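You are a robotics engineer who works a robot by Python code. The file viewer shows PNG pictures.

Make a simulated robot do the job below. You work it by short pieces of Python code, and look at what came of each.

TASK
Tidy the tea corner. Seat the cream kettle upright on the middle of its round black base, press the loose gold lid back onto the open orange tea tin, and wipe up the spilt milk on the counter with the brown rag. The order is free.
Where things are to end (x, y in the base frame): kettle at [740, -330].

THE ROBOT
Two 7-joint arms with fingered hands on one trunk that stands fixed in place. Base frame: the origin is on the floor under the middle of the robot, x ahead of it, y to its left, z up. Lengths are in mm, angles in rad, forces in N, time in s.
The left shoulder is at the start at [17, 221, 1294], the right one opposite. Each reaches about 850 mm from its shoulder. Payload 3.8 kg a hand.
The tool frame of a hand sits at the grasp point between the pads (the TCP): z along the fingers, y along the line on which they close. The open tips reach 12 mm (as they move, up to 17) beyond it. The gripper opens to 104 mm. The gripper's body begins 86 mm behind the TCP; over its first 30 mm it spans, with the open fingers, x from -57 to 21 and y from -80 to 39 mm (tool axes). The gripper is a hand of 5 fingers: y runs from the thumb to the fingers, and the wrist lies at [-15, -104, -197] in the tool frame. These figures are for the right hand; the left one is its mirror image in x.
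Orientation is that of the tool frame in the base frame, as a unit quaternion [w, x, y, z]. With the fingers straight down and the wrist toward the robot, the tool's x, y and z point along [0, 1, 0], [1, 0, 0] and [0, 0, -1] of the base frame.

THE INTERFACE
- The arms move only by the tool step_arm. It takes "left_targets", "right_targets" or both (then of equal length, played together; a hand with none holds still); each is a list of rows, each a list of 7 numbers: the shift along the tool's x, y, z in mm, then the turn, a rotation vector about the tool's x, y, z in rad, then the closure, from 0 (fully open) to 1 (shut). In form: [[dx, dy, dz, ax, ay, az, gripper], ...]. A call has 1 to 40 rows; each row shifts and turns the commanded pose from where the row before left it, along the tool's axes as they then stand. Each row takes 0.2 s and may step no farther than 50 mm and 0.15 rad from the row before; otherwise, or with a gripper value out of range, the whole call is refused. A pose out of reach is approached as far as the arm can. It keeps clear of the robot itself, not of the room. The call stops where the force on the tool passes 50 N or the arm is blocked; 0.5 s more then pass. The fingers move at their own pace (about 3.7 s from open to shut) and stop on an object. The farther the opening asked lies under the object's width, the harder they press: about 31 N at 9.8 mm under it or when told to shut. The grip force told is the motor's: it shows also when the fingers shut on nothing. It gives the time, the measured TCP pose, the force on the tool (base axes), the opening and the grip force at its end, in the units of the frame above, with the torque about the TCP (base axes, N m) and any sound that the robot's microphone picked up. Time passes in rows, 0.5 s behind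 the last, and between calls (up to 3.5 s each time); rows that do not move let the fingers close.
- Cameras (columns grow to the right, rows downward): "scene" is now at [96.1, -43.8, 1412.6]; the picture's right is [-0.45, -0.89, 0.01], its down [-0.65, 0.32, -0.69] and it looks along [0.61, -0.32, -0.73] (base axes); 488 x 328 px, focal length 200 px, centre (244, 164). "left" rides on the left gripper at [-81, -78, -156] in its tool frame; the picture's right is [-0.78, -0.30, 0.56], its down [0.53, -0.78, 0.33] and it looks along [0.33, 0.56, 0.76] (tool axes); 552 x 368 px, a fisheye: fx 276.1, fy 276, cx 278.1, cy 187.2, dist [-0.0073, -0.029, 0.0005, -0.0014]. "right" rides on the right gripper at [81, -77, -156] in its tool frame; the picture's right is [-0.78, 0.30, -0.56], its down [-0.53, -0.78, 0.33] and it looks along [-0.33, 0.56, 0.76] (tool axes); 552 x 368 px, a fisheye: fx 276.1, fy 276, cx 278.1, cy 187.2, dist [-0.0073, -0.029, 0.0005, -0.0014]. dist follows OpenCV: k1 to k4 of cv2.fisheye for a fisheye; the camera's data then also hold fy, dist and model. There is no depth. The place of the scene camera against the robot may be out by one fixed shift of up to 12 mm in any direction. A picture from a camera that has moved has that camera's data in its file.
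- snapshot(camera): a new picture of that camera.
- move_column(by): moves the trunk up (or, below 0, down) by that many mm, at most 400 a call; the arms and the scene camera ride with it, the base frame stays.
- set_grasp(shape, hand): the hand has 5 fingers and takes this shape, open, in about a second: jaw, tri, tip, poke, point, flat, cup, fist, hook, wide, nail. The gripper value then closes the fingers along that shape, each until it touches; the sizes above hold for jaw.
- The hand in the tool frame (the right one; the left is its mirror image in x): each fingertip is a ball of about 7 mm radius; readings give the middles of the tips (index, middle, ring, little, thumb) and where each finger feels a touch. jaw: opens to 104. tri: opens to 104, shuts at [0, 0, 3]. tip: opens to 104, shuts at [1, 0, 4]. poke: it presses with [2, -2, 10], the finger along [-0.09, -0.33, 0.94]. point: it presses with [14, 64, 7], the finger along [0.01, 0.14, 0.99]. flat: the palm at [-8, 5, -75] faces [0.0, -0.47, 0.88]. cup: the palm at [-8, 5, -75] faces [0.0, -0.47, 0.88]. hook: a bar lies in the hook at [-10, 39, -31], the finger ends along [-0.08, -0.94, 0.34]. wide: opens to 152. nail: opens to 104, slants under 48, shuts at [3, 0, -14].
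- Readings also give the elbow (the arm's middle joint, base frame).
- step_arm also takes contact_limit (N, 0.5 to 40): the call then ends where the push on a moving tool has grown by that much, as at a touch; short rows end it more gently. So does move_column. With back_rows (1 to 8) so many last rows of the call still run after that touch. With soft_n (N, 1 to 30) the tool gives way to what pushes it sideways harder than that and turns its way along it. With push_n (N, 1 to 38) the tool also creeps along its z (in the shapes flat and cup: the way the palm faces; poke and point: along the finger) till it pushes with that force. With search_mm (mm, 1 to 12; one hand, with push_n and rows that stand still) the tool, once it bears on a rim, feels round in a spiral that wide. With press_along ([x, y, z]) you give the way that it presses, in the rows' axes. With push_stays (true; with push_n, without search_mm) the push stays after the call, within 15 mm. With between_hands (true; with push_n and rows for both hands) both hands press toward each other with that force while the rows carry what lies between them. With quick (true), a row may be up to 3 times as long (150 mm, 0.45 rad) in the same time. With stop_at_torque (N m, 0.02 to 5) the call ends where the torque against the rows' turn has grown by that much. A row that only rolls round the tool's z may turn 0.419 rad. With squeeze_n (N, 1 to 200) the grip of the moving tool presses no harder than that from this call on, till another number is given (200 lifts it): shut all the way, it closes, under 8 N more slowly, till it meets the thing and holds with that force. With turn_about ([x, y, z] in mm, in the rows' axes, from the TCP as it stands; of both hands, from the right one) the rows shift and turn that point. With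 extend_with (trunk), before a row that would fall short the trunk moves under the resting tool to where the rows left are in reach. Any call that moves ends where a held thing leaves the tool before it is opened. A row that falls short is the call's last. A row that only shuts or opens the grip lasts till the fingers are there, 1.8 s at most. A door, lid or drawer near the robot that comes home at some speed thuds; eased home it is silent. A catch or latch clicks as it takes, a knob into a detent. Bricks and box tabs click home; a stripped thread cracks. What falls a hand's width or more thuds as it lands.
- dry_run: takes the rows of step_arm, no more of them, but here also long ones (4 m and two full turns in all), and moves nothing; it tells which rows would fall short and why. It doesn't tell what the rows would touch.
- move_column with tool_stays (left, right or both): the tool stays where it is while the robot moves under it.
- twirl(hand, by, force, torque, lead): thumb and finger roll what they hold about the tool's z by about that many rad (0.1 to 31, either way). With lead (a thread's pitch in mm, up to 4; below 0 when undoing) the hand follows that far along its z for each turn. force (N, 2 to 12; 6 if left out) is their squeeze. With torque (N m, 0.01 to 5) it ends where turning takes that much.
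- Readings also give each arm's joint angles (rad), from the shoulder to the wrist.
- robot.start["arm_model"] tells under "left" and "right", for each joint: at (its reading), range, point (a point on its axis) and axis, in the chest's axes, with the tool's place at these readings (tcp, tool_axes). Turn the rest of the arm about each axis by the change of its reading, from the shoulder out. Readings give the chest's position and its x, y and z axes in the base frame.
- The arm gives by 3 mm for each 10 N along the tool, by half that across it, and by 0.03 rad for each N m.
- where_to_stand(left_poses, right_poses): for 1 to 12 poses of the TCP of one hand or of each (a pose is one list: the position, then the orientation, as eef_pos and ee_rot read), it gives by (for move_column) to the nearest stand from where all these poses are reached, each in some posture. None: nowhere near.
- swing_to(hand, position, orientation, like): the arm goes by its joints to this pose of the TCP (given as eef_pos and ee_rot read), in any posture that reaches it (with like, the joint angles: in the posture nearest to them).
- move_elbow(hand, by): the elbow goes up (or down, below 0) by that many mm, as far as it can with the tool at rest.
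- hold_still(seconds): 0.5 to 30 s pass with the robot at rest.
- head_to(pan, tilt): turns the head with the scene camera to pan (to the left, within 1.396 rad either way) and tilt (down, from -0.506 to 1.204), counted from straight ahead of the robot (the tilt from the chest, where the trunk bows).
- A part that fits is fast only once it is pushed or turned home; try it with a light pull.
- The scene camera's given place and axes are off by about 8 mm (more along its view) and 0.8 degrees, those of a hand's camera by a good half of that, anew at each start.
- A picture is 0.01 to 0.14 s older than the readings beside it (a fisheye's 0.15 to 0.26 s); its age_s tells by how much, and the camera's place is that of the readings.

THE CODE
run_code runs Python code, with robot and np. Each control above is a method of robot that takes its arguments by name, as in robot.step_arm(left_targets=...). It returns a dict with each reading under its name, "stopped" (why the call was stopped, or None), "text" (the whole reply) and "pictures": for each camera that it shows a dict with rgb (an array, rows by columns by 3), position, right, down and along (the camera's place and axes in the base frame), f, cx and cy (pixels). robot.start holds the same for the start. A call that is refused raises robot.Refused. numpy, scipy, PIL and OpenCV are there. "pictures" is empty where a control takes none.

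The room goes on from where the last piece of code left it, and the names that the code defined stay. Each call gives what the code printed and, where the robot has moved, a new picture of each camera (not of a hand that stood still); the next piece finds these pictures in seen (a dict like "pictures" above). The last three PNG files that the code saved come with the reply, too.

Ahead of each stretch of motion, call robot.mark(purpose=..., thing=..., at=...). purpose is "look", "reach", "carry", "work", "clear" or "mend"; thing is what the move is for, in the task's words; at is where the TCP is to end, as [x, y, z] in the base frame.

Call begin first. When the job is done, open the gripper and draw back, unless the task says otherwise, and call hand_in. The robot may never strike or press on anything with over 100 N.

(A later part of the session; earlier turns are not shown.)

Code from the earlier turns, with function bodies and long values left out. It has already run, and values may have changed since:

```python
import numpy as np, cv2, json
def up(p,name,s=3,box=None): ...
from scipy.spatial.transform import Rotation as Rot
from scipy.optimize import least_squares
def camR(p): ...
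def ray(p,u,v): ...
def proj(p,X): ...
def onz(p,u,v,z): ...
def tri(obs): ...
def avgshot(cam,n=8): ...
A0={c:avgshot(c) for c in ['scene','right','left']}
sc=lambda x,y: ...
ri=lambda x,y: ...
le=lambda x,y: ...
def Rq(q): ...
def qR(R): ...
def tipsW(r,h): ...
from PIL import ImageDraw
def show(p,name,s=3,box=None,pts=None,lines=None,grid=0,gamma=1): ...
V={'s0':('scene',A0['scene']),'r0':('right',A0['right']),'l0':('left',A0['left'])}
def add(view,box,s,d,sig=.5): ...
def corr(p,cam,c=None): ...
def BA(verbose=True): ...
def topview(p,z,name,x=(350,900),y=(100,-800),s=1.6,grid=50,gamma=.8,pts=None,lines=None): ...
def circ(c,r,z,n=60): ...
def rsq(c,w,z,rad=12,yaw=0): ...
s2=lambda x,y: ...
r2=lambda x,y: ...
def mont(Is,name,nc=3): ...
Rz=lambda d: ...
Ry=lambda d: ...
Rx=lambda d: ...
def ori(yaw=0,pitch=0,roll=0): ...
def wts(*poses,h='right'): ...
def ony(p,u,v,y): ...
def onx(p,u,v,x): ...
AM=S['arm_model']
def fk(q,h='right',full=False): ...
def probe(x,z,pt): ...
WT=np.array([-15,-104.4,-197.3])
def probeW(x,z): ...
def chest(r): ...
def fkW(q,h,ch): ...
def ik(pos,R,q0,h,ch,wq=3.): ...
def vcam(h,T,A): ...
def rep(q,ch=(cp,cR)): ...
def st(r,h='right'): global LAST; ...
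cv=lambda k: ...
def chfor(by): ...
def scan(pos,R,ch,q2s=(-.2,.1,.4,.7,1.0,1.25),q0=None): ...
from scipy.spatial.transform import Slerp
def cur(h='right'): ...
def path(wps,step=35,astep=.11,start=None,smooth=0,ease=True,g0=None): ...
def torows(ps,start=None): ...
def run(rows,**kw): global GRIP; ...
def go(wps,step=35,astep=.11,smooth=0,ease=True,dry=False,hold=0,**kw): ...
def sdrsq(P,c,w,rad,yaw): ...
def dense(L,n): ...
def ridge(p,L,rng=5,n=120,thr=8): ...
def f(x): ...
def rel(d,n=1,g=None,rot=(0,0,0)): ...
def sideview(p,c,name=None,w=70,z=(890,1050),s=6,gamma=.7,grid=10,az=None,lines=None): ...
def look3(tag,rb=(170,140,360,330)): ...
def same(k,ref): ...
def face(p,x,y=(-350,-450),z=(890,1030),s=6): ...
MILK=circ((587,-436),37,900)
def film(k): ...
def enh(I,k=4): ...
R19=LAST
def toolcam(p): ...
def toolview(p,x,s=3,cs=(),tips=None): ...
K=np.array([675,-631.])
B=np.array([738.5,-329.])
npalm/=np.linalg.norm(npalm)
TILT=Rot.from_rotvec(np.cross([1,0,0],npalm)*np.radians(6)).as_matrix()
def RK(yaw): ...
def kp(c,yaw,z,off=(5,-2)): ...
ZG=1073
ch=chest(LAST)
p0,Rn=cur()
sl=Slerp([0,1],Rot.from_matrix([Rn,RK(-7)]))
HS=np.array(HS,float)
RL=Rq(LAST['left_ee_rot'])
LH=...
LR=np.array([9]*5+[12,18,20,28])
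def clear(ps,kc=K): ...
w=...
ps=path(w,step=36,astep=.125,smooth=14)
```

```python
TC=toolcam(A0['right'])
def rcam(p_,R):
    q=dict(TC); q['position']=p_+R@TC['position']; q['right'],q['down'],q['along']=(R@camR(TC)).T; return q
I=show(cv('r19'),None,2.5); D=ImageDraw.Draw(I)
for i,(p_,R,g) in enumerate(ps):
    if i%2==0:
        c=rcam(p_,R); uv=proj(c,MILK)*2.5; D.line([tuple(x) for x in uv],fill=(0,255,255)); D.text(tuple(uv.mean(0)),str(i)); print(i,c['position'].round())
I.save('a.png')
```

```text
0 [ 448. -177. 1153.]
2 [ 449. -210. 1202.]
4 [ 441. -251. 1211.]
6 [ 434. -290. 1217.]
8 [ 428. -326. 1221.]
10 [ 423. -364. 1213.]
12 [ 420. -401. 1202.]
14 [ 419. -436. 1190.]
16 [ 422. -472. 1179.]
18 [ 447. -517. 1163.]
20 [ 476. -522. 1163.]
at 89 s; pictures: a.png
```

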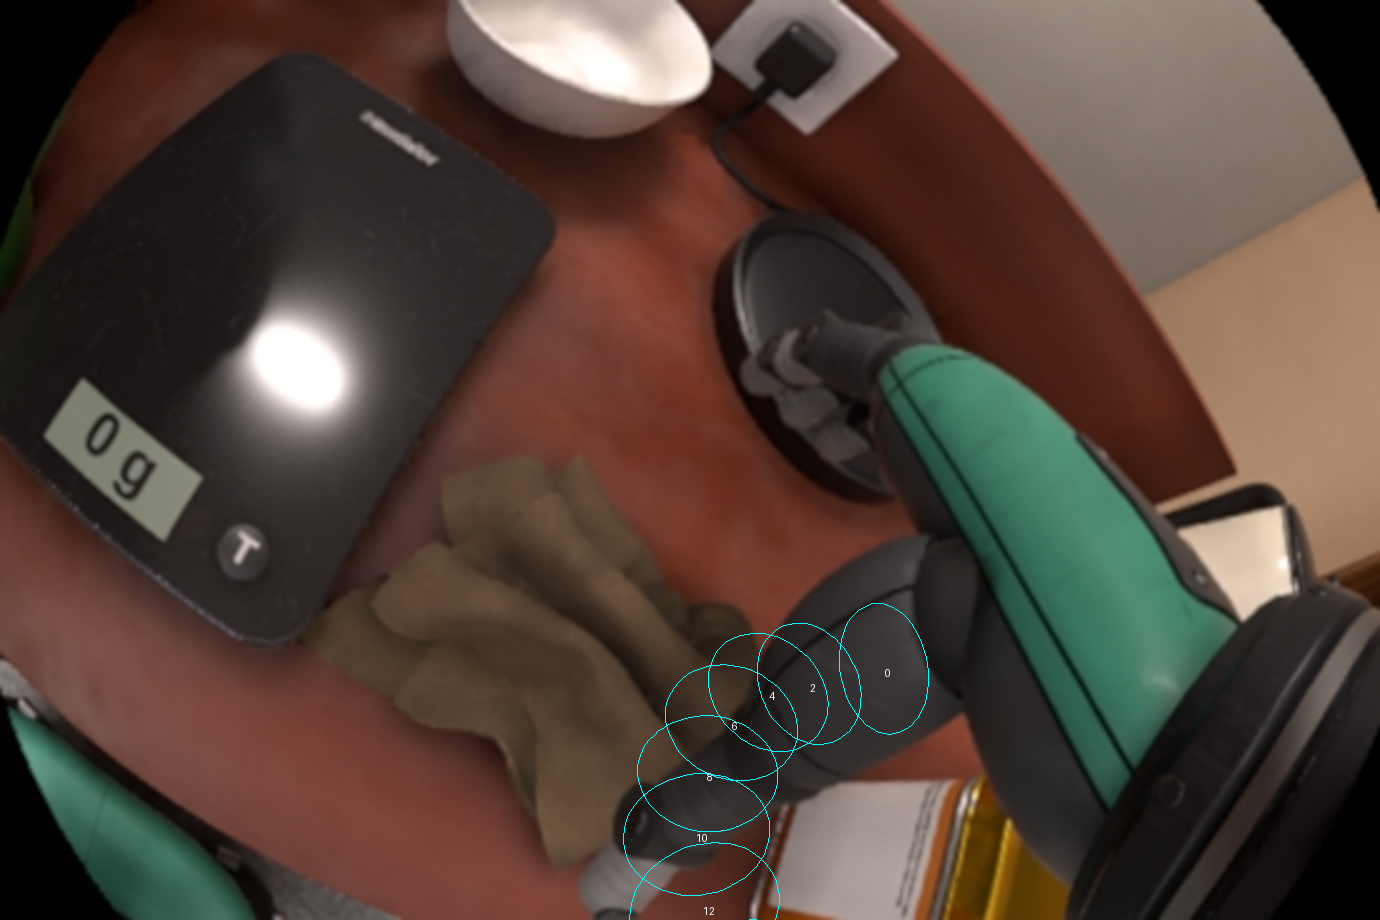

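```python
for f_ in (.1,.15,.2,.25,.3):
    for P_ in ((545,-420,1080),(555,-440,1080)):
        c=rcam(np.array(P_),sl(f_).as_matrix()); uv=proj(c,MILK)*2.5; print(f_,P_,c['position'].round(),uv.mean(0).round(),(uv.sum(1)).max().round())
w1=[((530,-275,1055),sl(.07).as_matrix(),0),((552,-440,1080),sl(.2).as_matrix())]
print(clear(path(w1,step=36,astep=.125,smooth=16)).min(0)[:3])
c=rcam(np.array(w1[-1][0]),w1[-1][1]); assert (proj(c,MILK)*2.5).sum(1).max()<1420
r=go(w1,step=36,astep=.125,smooth=16)
V['r20']=('right',avgshot('right',6))
show(cv('r20'),'a.png',2.7,gamma=.7)
I=topview(cv('r20'),900,None,x=(500,680),y=(-330,-560),s=3,grid=1000); I2=topview(cv('r20'),900,None,x=(500,680),y=(-330,-560),s=3,grid=1000,lines=[MILK]); mont([I2,enh(I)],'b.png',2)
```

```text
0.1 (545, -420, 1080) [ 462. -346. 1232.] [556. 643.] 1299.0
0.1 (555, -440, 1080) [ 472. -366. 1232.] [516. 648.] 1267.0
0.15 (545, -420, 1080) [ 458. -348. 1230.] [563. 665.] 1329.0
0.15 (555, -440, 1080) [ 468. -368. 1230.] [524. 674.] 1302.0
0.2 (545, -420, 1080) [ 453. -350. 1228.] [573. 686.] 1361.0
0.2 (555, -440, 1080) [ 463. -370. 1228.] [535. 698.] 1338.0
0.25 (545, -420, 1080) [ 448. -352. 1226.] [585. 707.] 1393.0
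0.25 (555, -440, 1080) [ 458. -372. 1226.] [548. 722.] 1375.0
0.3 (545, -420, 1080) [ 444. -353. 1223.] [598. 726.] 1426.0
0.3 (555, -440, 1080) [ 454. -373. 1223.] [563. 745.] 1413.0
[46.76 71.76 44.08]
t 91.9 stop None pos [552.9, -440.0, 1082.7] q [0.015, 0.782, 0.603, 0.156] F [0.4, 0.4, 0.9] T [-0.02, 0.01, -0.02] open 151.5 grip 0.1
   j [0.164, 1.801, 0.051, 1.796, 1.504, -0.757, 0.7] elb [74.3, -505.8, 1228.3] chest [7.2, -1.2, 1163.3] Lelb [185.4, 297.7, 1402.9]
    {"right joints allow a turn about the tool's z of": [2.618, -2.269]}
at 92 s; pictures: scene, right, a.png, b.png
```

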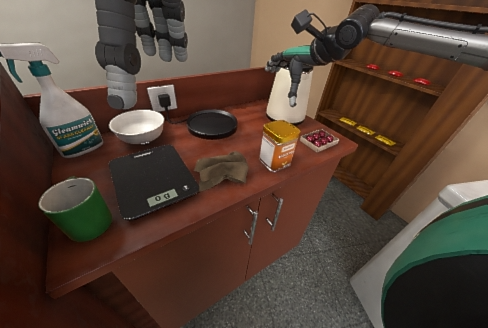

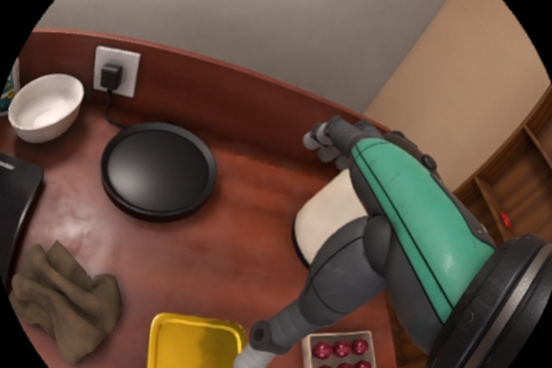

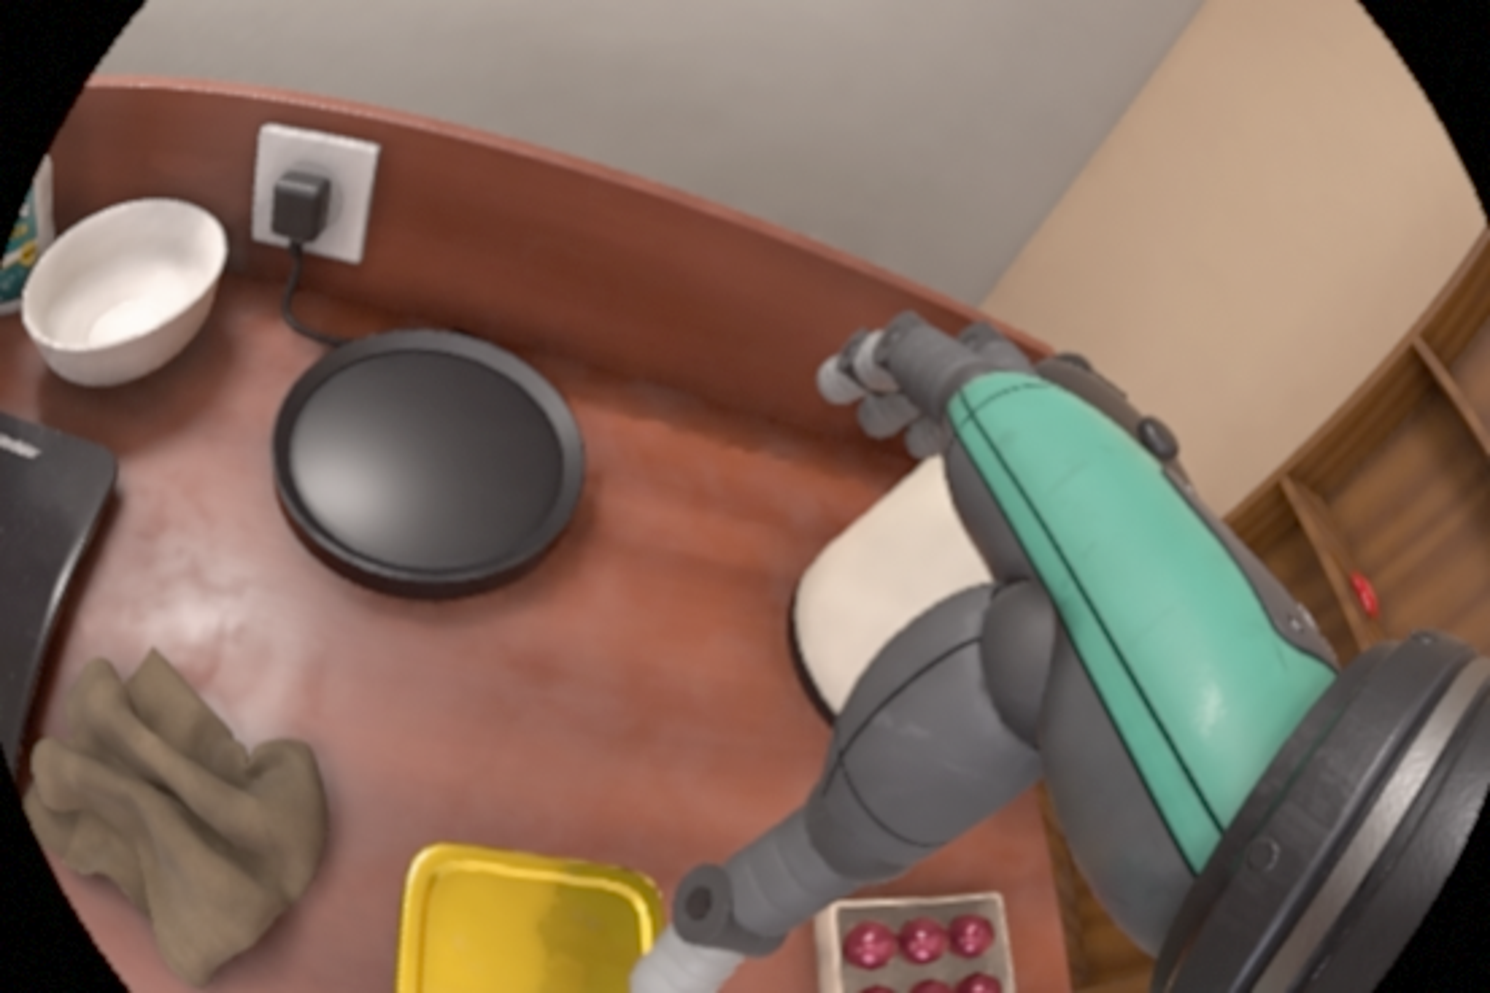

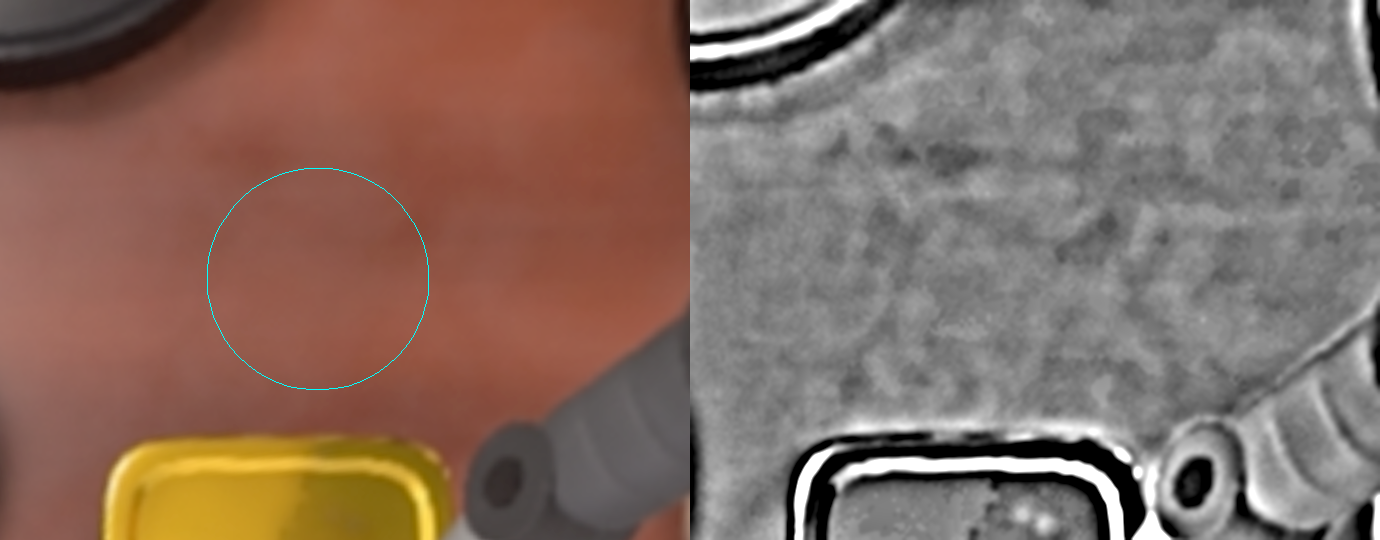

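```python
w=[((553,-520,1088),sl(.6).as_matrix(),0),((560,-595,1080),sl(.96).as_matrix()),kp(K,-7,ZG,(5,100)),kp(K,-7,ZG,(5,60))]
ps=path(w,step=36,astep=.125,smooth=14); cl=clear(ps); print(cl[:,:3].round().T)
seq=ps+[(np.array(a,float),b,0) for a,b in [kp(K,-7,ZG),kp(K,-7,ZG+40),kp(B,5,ZG+40),kp(B,5,ZG+11)]]
t=robot.dry_run(right_targets=torows(seq))['text']; print(t)
assert cl[:,:3].min()>10 and t.startswith('every row')
r=go(w,step=36,astep=.125,smooth=14)
for c in('right','left','scene'): V[c[0]+'21']=(c,avgshot(c,4))
R21=LAST
Ls=[circ(K,60,1091),circ(K,79,912)]
show(cv('r21'),'a.png',2.7,gamma=.7,lines=Ls)
show(cv('s21'),'b.png',6,(230,30,430,190),gamma=.7,lines=Ls)
topview(cv('r21'),1092,'c.png',x=(570,810),y=(-520,-740),s=3.5,grid=20,gamma=.6,lines=[circ(K,60,0),circ(K,72,0)])
```

```text
[[ 52.  49.  46.  44.  43.  43.  44.  45.  48.  52.  59.  61.  49.  35.  17.  14.  14.]
 [ 67.  60.  52.  43.  38.  36.  35.  35.  37.  40.  45.  52.  61.  67.  56.  42.  34.]
 [203. 214. 225. 236. 246. 256. 266. 276. 285. 294. 303. 304. 304. 307. 317. 321. 324.]]
every row is in reach
right fingertips at the last pose, as now bent (base frame): [[734.0, -406.0, 1095.0], [734.0, -408.0, 1078.0], [728.0, -409.0, 1063.0], [707.0, -405.0, 1046.0], [718.0, -242.0, 1082.0]]
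t 96.2 stop None pos [615.3, -617.2, 1072.7] q [0.056, 0.738, -0.03, 0.672] F [0.6, -0.1, 0.3] T [0.02, 0.01, 0.01] open 151.6 grip 0.0
   j [0.574, 0.311, 0.531, 1.597, -0.276, -0.632, 1.733] elb [185.3, -324.6, 921.3] chest [7.2, 0.7, 1162.6] Lelb [186.1, 298.9, 1406.5]
    {"right joints allow a turn about the tool's z of": [3.491, -5.76]}
at 96 s; pictures: scene, right, a.png, b.png, c.png
```

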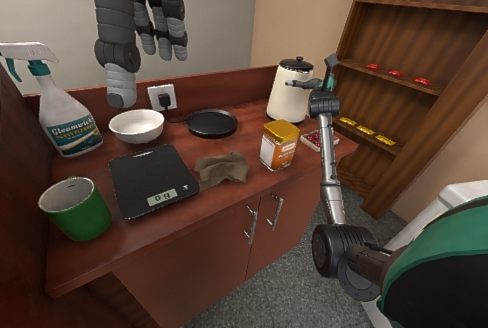

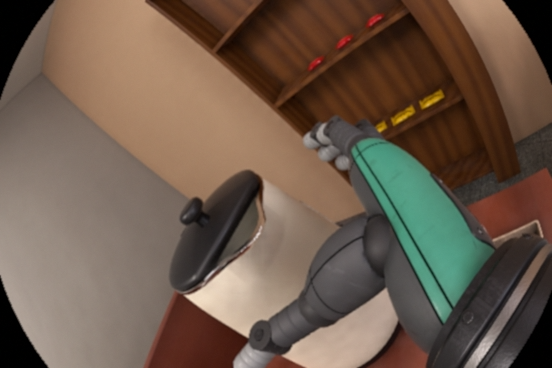

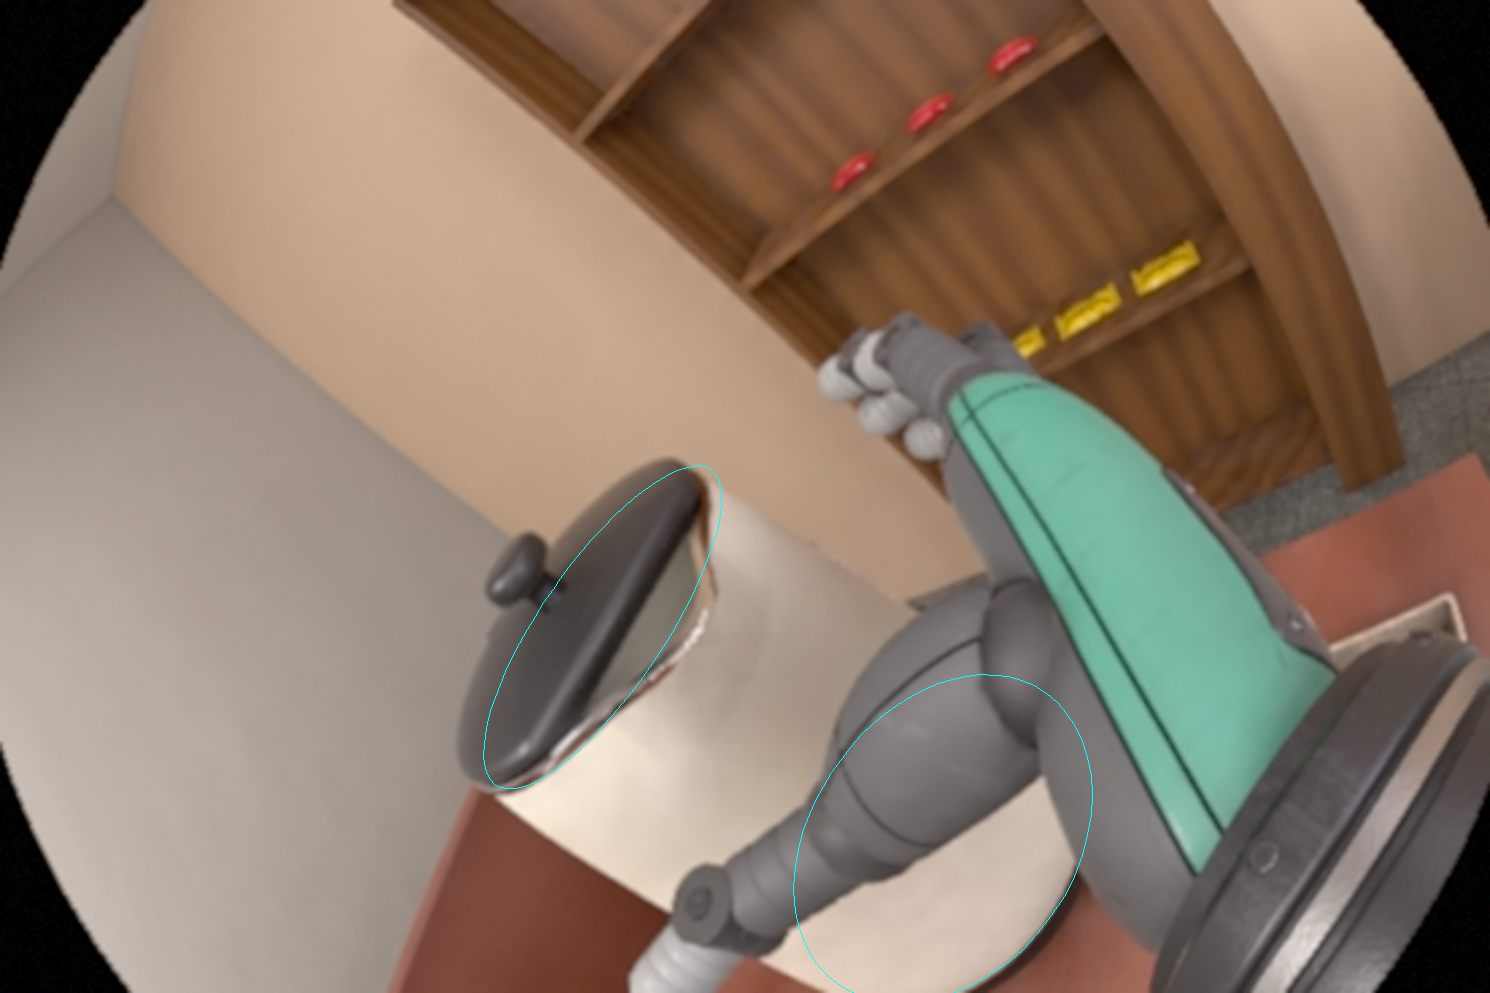

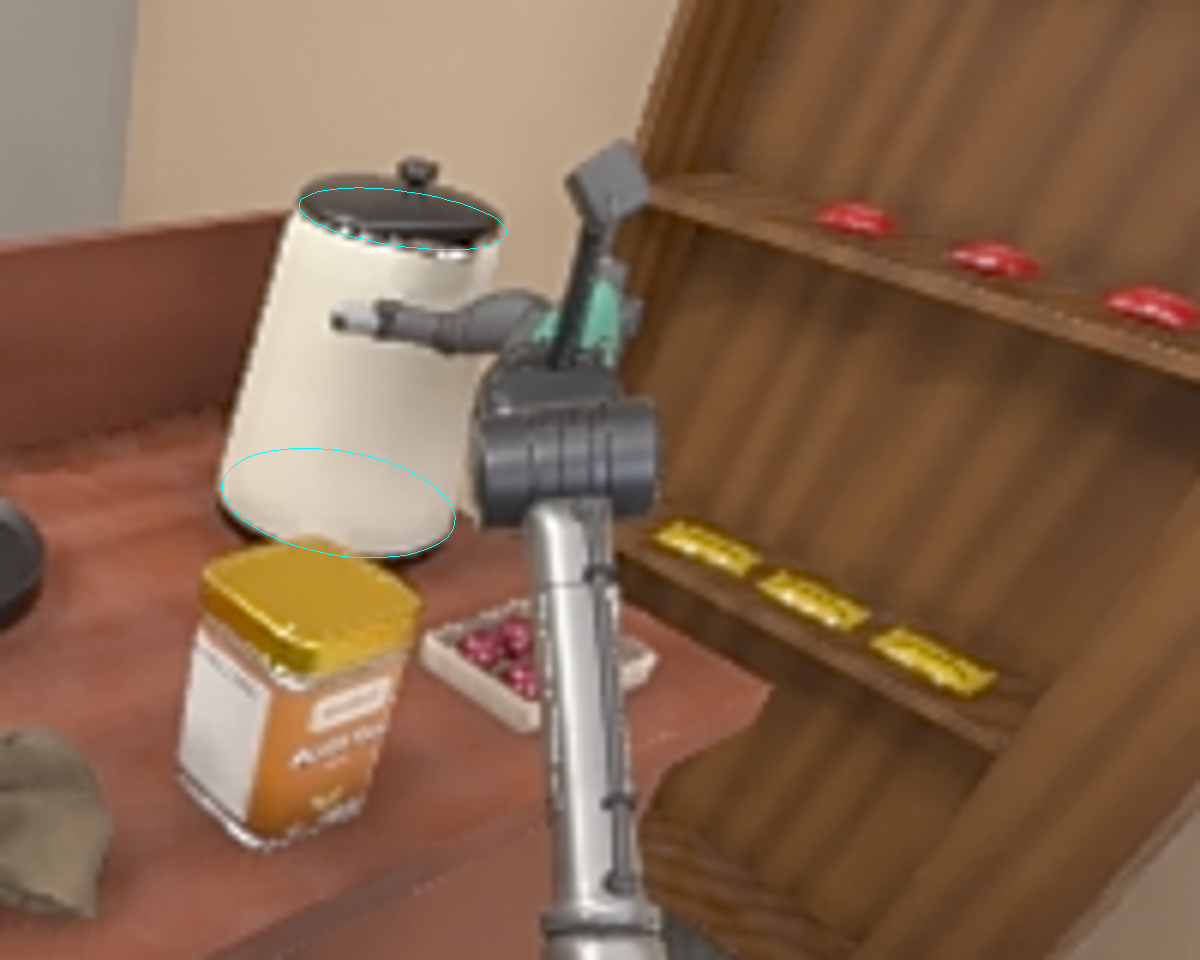

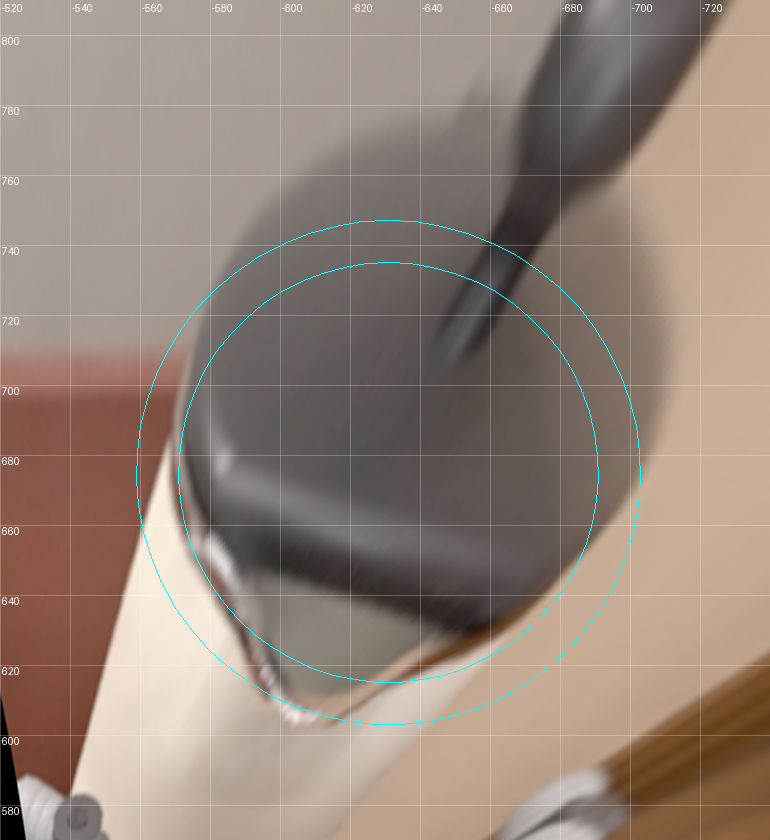

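```python
K=np.array([675,-630.])
def ikq2(pos,R,q2,ch,seed):
    rg=np.array(AM['right']['range'])
    def f(q):
        T,A,P=fkW(q,'right',ch); return np.r_[T-pos,300*Rot.from_matrix(R.T@A).as_rotvec(),100*(q[1]-q2)]
    s=least_squares(f,seed,bounds=(rg[:,0],rg[:,1])); return s.x,np.linalg.norm(s.fun)
def tind(W): 
    return np.hypot(np.maximum(sdrsq(W,np.array([472,-401]),80,16,0),0),np.maximum(W[:,2]-1014,0))
def armclear(pos,R,q2):
    ch=chest(LAST); q,e=ikq2(pos,R,q2,ch,LAST['right_joint angles']); P=fkW(q,'right',ch)[2]
    return round(tind(np.linspace(P[3],P[5],40)).min()),round(q[6],1),round(e)
for yaw in(-7,-2,2,6):
    print(yaw,[armclear(*kp(K,yaw,ZG+2),q2) for q2 in(0,.15,.3,.5)],tind((kp(K,yaw,ZG+2)[0]+RK(yaw)@WT)[None]))
for t in np.linspace(0,1,7):
    print(round(t,2),[armclear(*kp(K+(B-K)*t,2+6*t,ZG+42),q2) for q2 in(0,.15,.3,.5)])
```

```text
-7 [(35, np.float64(0.9), 0), (29, np.float64(1.4), 0), (32, np.float64(1.8), 0), (44, np.float64(2.1), 0)] [82.09]
-2 [(40, np.float64(0.6), 0), (35, np.float64(1.1), 0), (42, np.float64(1.5), 0), (56, np.float64(1.9), 0)] [94.13]
2 [(46, np.float64(0.4), 0), (41, np.float64(0.8), 0), (51, np.float64(1.2), 0), (66, np.float64(1.7), 0)] [105.13]
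6 [(56, np.float64(0.1), 0), (48, np.float64(0.6), 0), (59, np.float64(1.0), 0), (76, np.float64(1.4), 0)] [117.13]
0.0 [(74, np.float64(0.4), 0), (63, np.float64(0.9), 0), (66, np.float64(1.2), 0), (80, np.float64(1.6), 0)]
0.17 [(58, np.float64(0.9), 0), (55, np.float64(1.2), 0), (56, np.float64(1.5), 0), (65, np.float64(1.8), 0)]
0.33 [(52, np.float64(1.2), 0), (50, np.float64(1.4), 0), (52, np.float64(1.7), 0), (58, np.float64(2.0), 0)]
0.5 [(57, np.float64(1.4), 0), (51, np.float64(1.6), 0), (50, np.float64(1.9), 0), (55, np.float64(2.1), 0)]
0.67 [(73, np.float64(1.6), 0), (65, np.float64(1.8), 0), (59, np.float64(2.0), 0), (58, np.float64(2.2), 0)]
0.83 [(100, np.float64(1.8), 0), (89, np.float64(2.0), 0), (79, np.float64(2.1), 0), (71, np.float64(2.3), 0)]
1.0 [(129, np.float64(2.0), 0), (116, np.float64(2.1), 0), (103, np.float64(2.2), 0), (89, np.float64(2.4), 0)]
at 96 s; pictures: none, as the robot has not moved
```

```python
ZG=1075; YG=2
robot.mark(purpose='reach',thing='cream kettle',at=[677,-624,1075])
r=go([kp(K,YG,ZG,(7,22))],step=18,astep=.07)
r=go([kp(K,YG,ZG,(6,-14))],step=3,ease=False,contact_limit=2.5)
def koff():
    p_,R=cur(); return ori(YG,90,90).T@(np.r_[K,p_[2]]-p_)
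print(koff(),r['right_fingertips'])
for c in('right','left','scene'): V[c[0]+'22']=(c,avgshot(c,3))
R22=LAST
Ls=[circ(K,60,1091),circ(K,79,912)]
show(cv('r22'),'a.png',2.7,gamma=.7,lines=Ls)
show(cv('s22'),'b.png',6,(230,30,430,190),gamma=.7,lines=Ls)
```

```text
t 97.6 stop None pos [652.6, -624.9, 1074.0] q [0.008, 0.738, 0.031, 0.674] F [-0.1, -0.5, 0.0] T [0.02, -0.01, -0.02] open 151.6 grip 0.0
   j [0.621, 0.494, 0.428, 1.389, 0.021, -0.52, 1.639] elb [191.2, -370.7, 947.5] chest [7.3, 0.8, 1162.5] Lelb [186.1, 298.9, 1406.5]
    {"right joints allow a turn about the tool's z of": [2.269, -1.745]}
t 99.9 stop stopped in row 9 (right hand): the force on the tool changed by as much as was asked; the commanded pose now lies on the row's line, as far along as the tool got pos [672.8, -623.9, 1073.5] q [0.007, 0.737, 0.031, 0.675] F [-1.2, 0.9, -0.5] T [-0.04, -0.09, -0.01] open 151.7 grip 0.0
   j [0.698, 0.476, 0.405, 1.304, -0.017, -0.487, 1.635] elb [209.1, -365.7, 957.8] chest [7.1, 0.7, 1162.5] Lelb [186.1, 298.9, 1406.5]
    {'right_touch': [None, None, None, None, [14.4, -26.1, -69.6]], "right joints allow a turn about the tool's z of": [1.92, -1.571], 'stopped in row 9 (right hand)': "the force on the tool changed by as much as was asked; the commanded pose now lies on the row's line, as far along as the tool got"}
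[-0.    6.17  1.99] [[6.8, 81.8, -14.1], [-11.9, 83.6, -12.2], [-26.4, 83.2, -16.8], [-44.5, 75.4, -35.2], [0.2, -84.5, -14.8]]
at 100 s; pictures: scene, right, a.png, b.png
```

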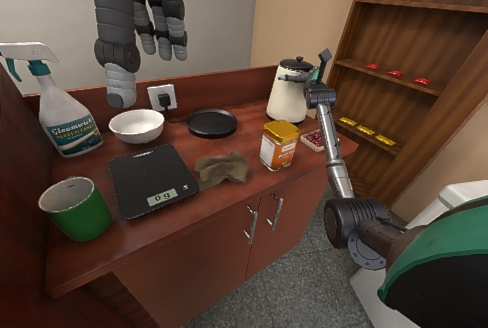

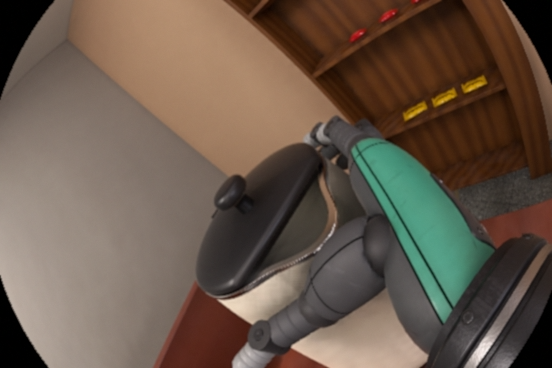

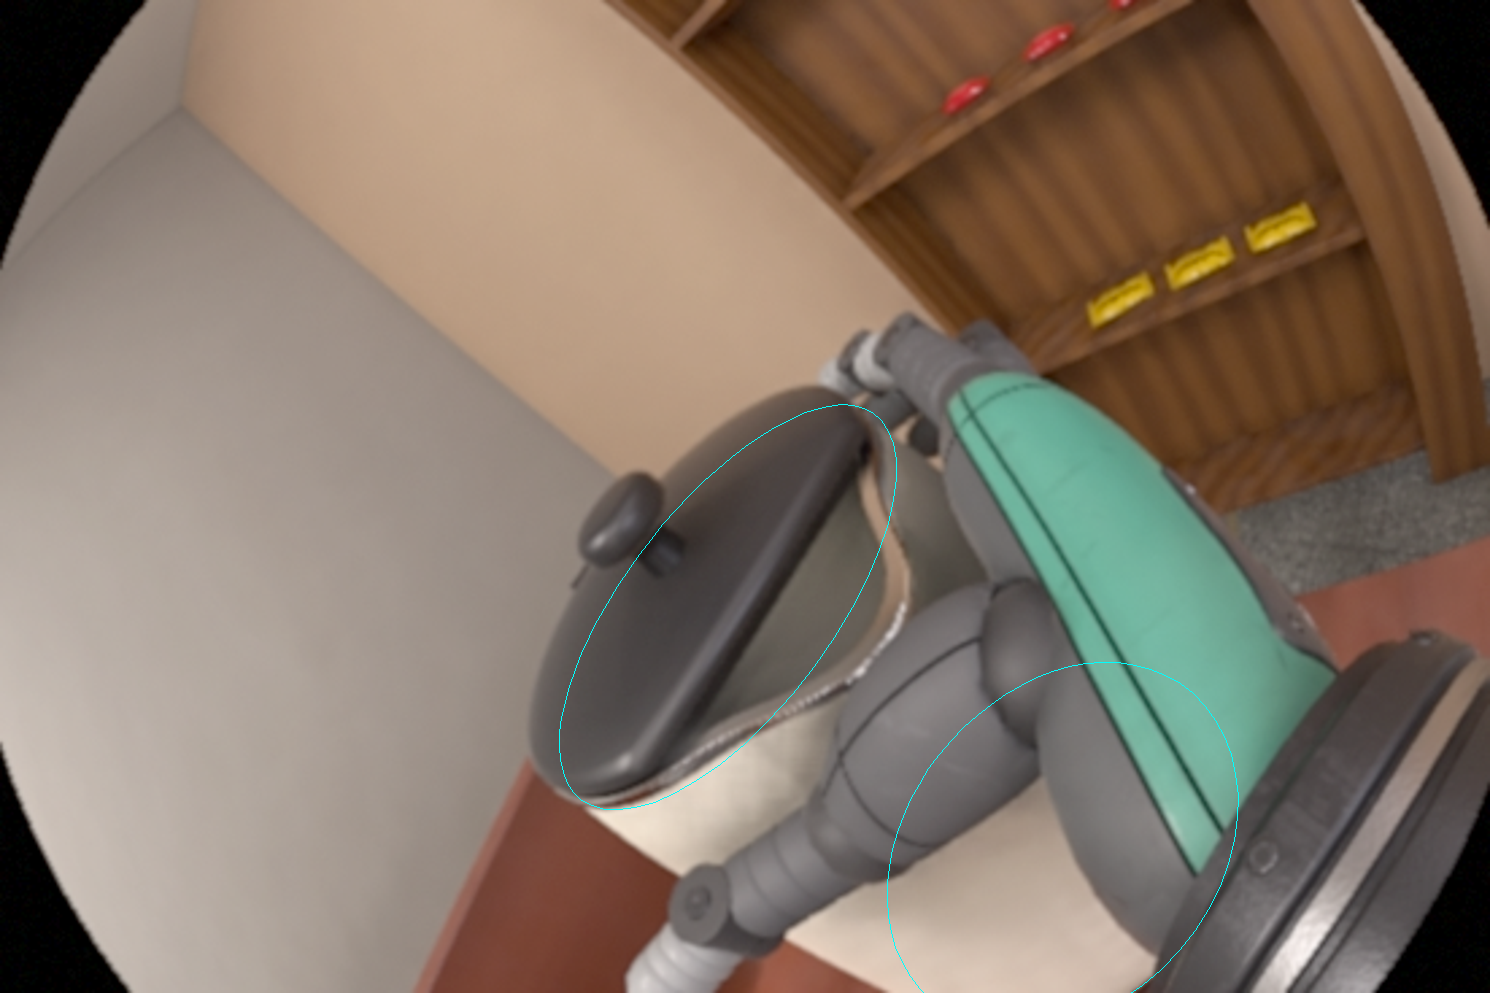

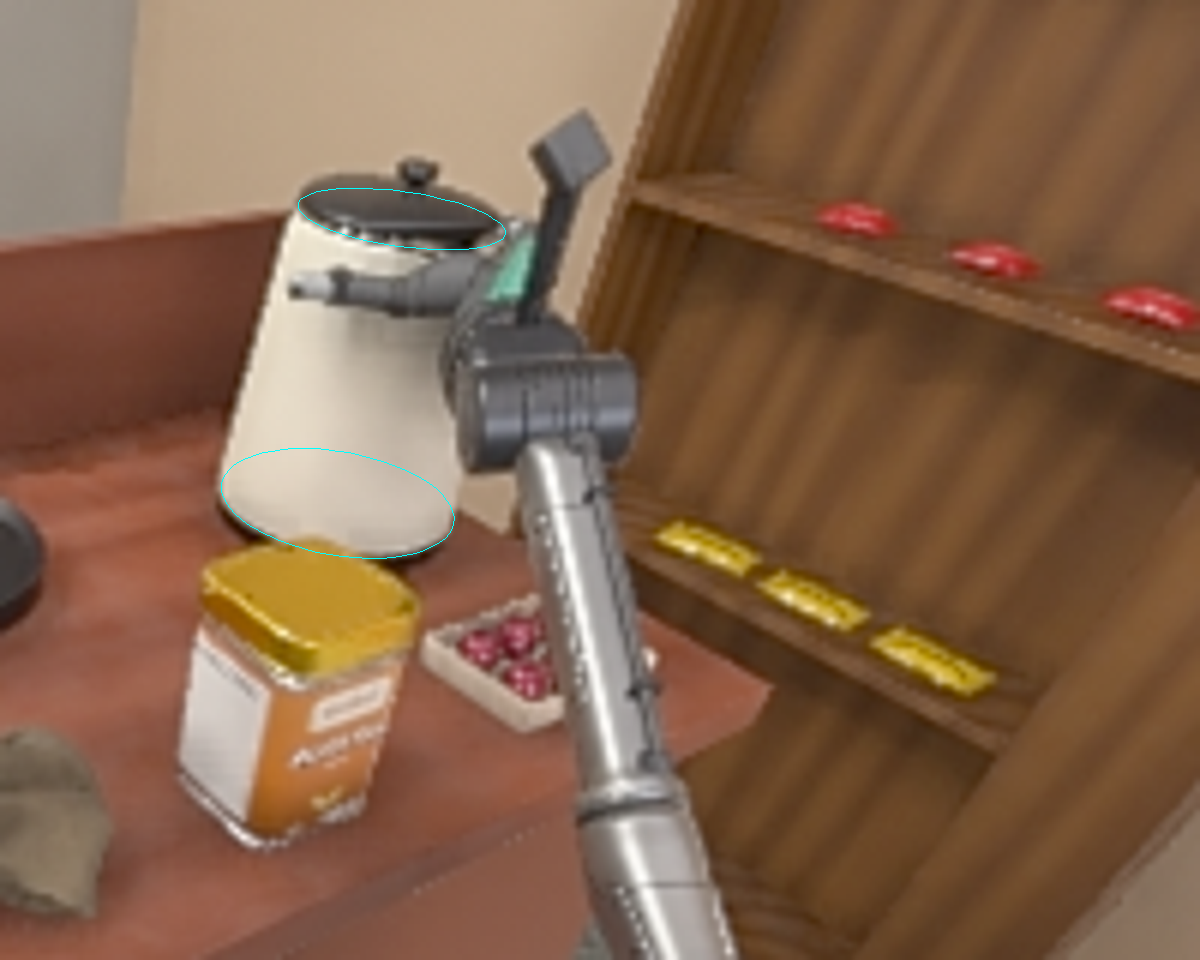

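```python
r=run(rel((5,4,-2),3),contact_limit=2.5); print(koff())
r=run([[0,0,0,0,0,0,g] for g in (.15,.35,.35,.35)],squeeze_n=200); print(koff(),r['right_fingertips'])
for c in('right','left','scene'): V[c[0]+'23']=(c,avgshot(c,2))
R23=LAST
show(cv('r23'),'a.png',2.7,gamma=.7,lines=Ls)
show(cv('s23'),'b.png',6,(230,30,430,190),gamma=.7,lines=Ls)
```

```text
t 100.8 stop None pos [676.0, -620.1, 1072.6] q [0.007, 0.738, 0.031, 0.674] F [-0.7, 0.4, 0.3] T [-0.02, -0.04, -0.01] open 151.4 grip 0.1
   j [0.712, 0.463, 0.403, 1.293, -0.038, -0.482, 1.637] elb [210.3, -364.1, 959.1] chest [7.3, 0.8, 1162.6] Lelb [186.1, 298.9, 1406.5]
    {'right_touch': [None, None, None, None, [15.5, -21.3, -73.8]], "right joints allow a turn about the tool's z of": [1.92, -1.396]}
[-0.    9.86 -1.34]
t 102.4 stop None pos [675.7, -622.0, 1071.6] q [0.011, 0.739, 0.031, 0.673] F [-3.2, -2.5, 1.0] T [-0.15, 0.02, -0.04] open 139.4 grip 4.9
   j [0.71, 0.461, 0.405, 1.293, -0.045, -0.482, 1.637] elb [211.5, -360.8, 960.0] chest [6.8, 0.3, 1162.5] Lelb [186.1, 298.9, 1406.5]
    {'left_mean force': [0.09, 0.19, 0.26], 'right_mean force': [-1.4, -1.01, -0.06], 'right_touch': [[6.3, 69.0, -8.6], None, None, [-46.0, 39.6, -51.7], [15.2, -23.5, -73.5]], "right joints allow a turn about the tool's z of": [1.92, -1.396]}
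[-0.    7.97 -0.98] [[5.7, 74.2, -7.8], [-11.1, 75.8, -8.0], [-26.5, 76.5, -10.9], [-44.4, 72.3, -31.2], [1.1, -72.9, -6.8]]
at 102 s; pictures: scene, right, a.png, b.png
```

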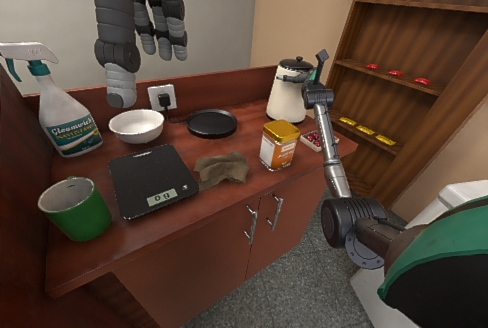

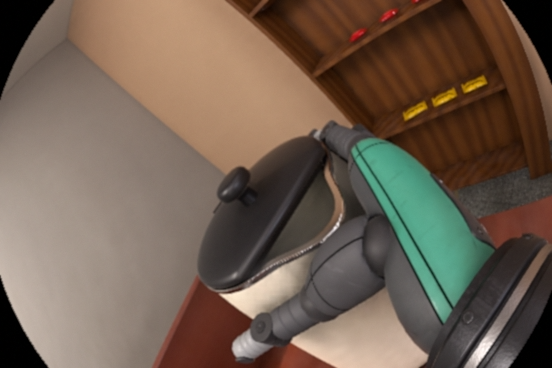

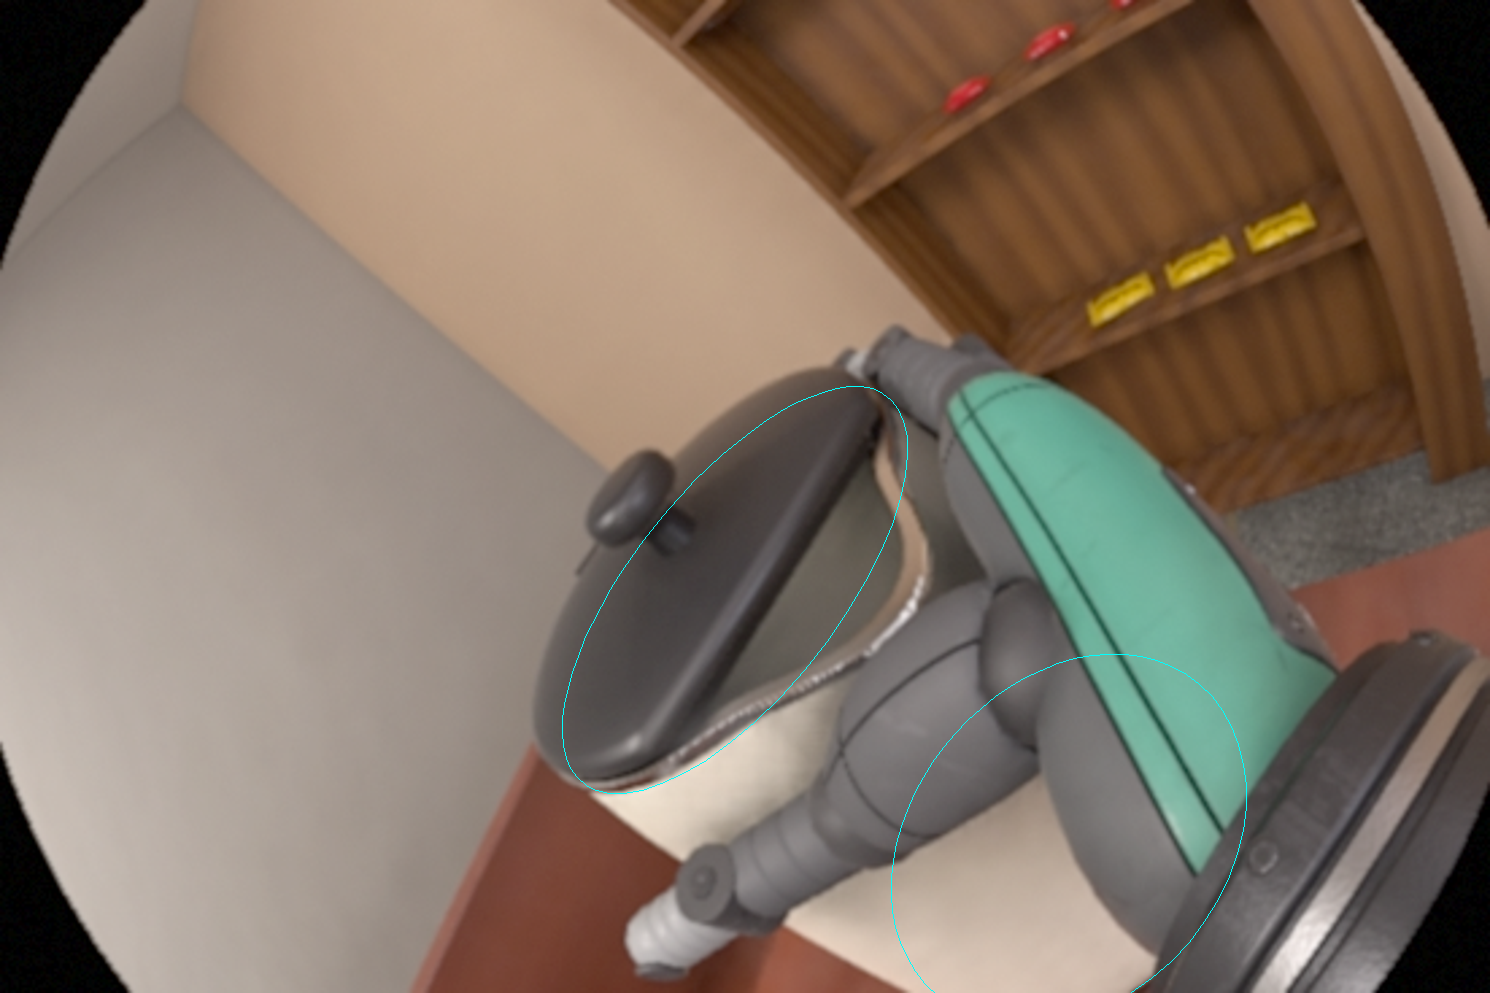

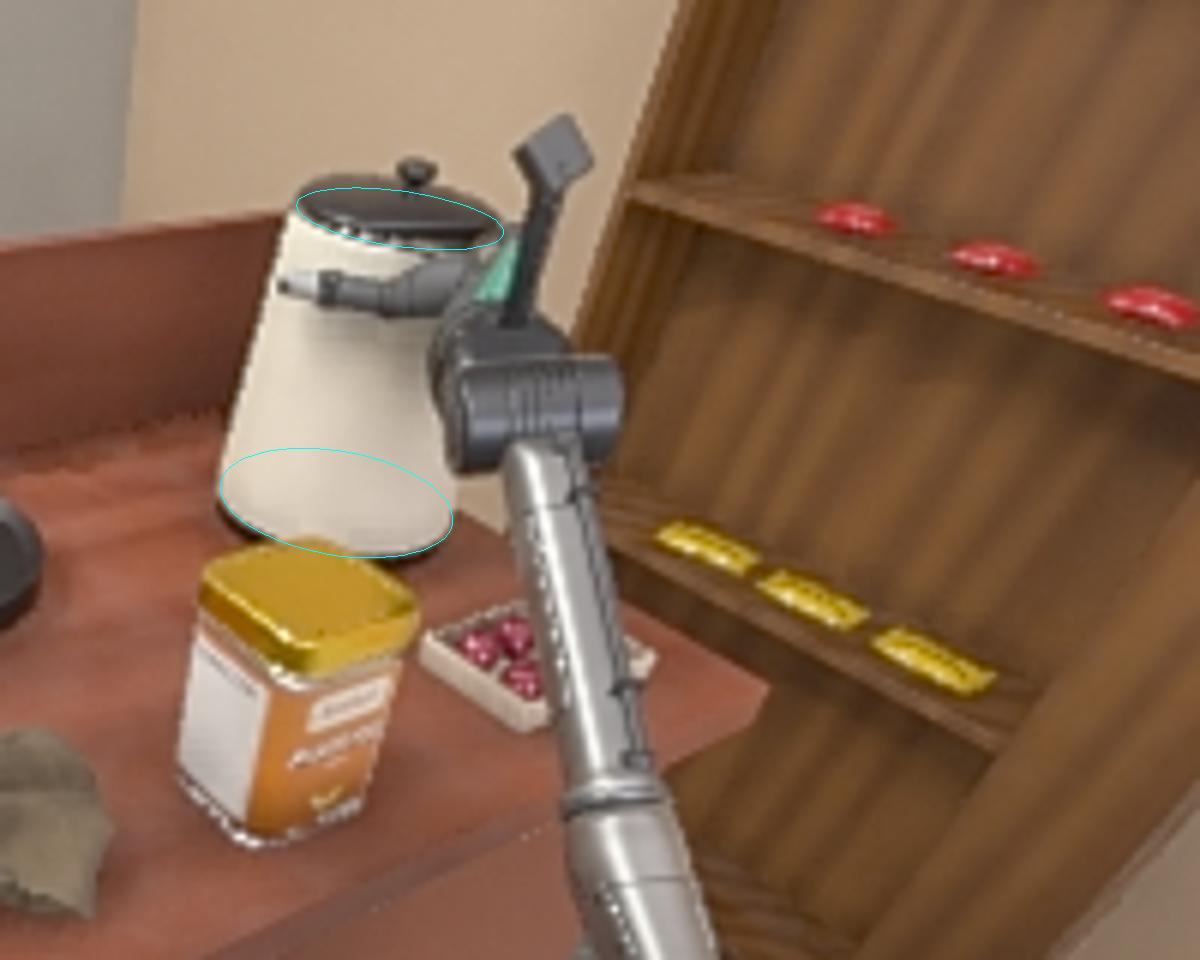

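```python
r=run([[0,0,0,0,0,0,1.]]*5); print(koff(),r['right_fingertips'])
for c in('right','left','scene'): V[c[0]+'24']=(c,avgshot(c,2))
R24=LAST
show(cv('r24'),'a.png',2.7,gamma=.7,lines=Ls)
```

```text
t 103.9 stop None pos [676.0, -621.4, 1072.1] q [0.012, 0.738, 0.03, 0.674] F [-3.4, -4.7, -0.6] T [-0.18, -0.1, -0.25] open 132.8 grip 9.3
   j [0.712, 0.459, 0.407, 1.293, -0.051, -0.48, 1.639] elb [210.5, -360.6, 956.0] chest [7.4, -0.7, 1162.4] Lelb [186.1, 298.9, 1406.5]
    {'left_mean force': [0.15, 0.23, 0.17], 'right_mean force': [-2.8, -3.84, 0.2], 'right_touch': [[6.1, 66.8, -7.0], [-11.1, 67.7, -5.6], [-27.4, 67.7, -6.9], None, [14.9, -24.0, -73.8]], "right joints allow a turn about the tool's z of": [1.92, -1.396]}
[-0.    8.56 -1.3 ] [[5.8, 72.4, -7.0], [-10.8, 73.7, -5.0], [-27.2, 73.9, -8.7], [-43.6, 69.4, -29.1], [0.5, -67.9, -4.5]]
at 104 s; pictures: scene, right, a.png
```

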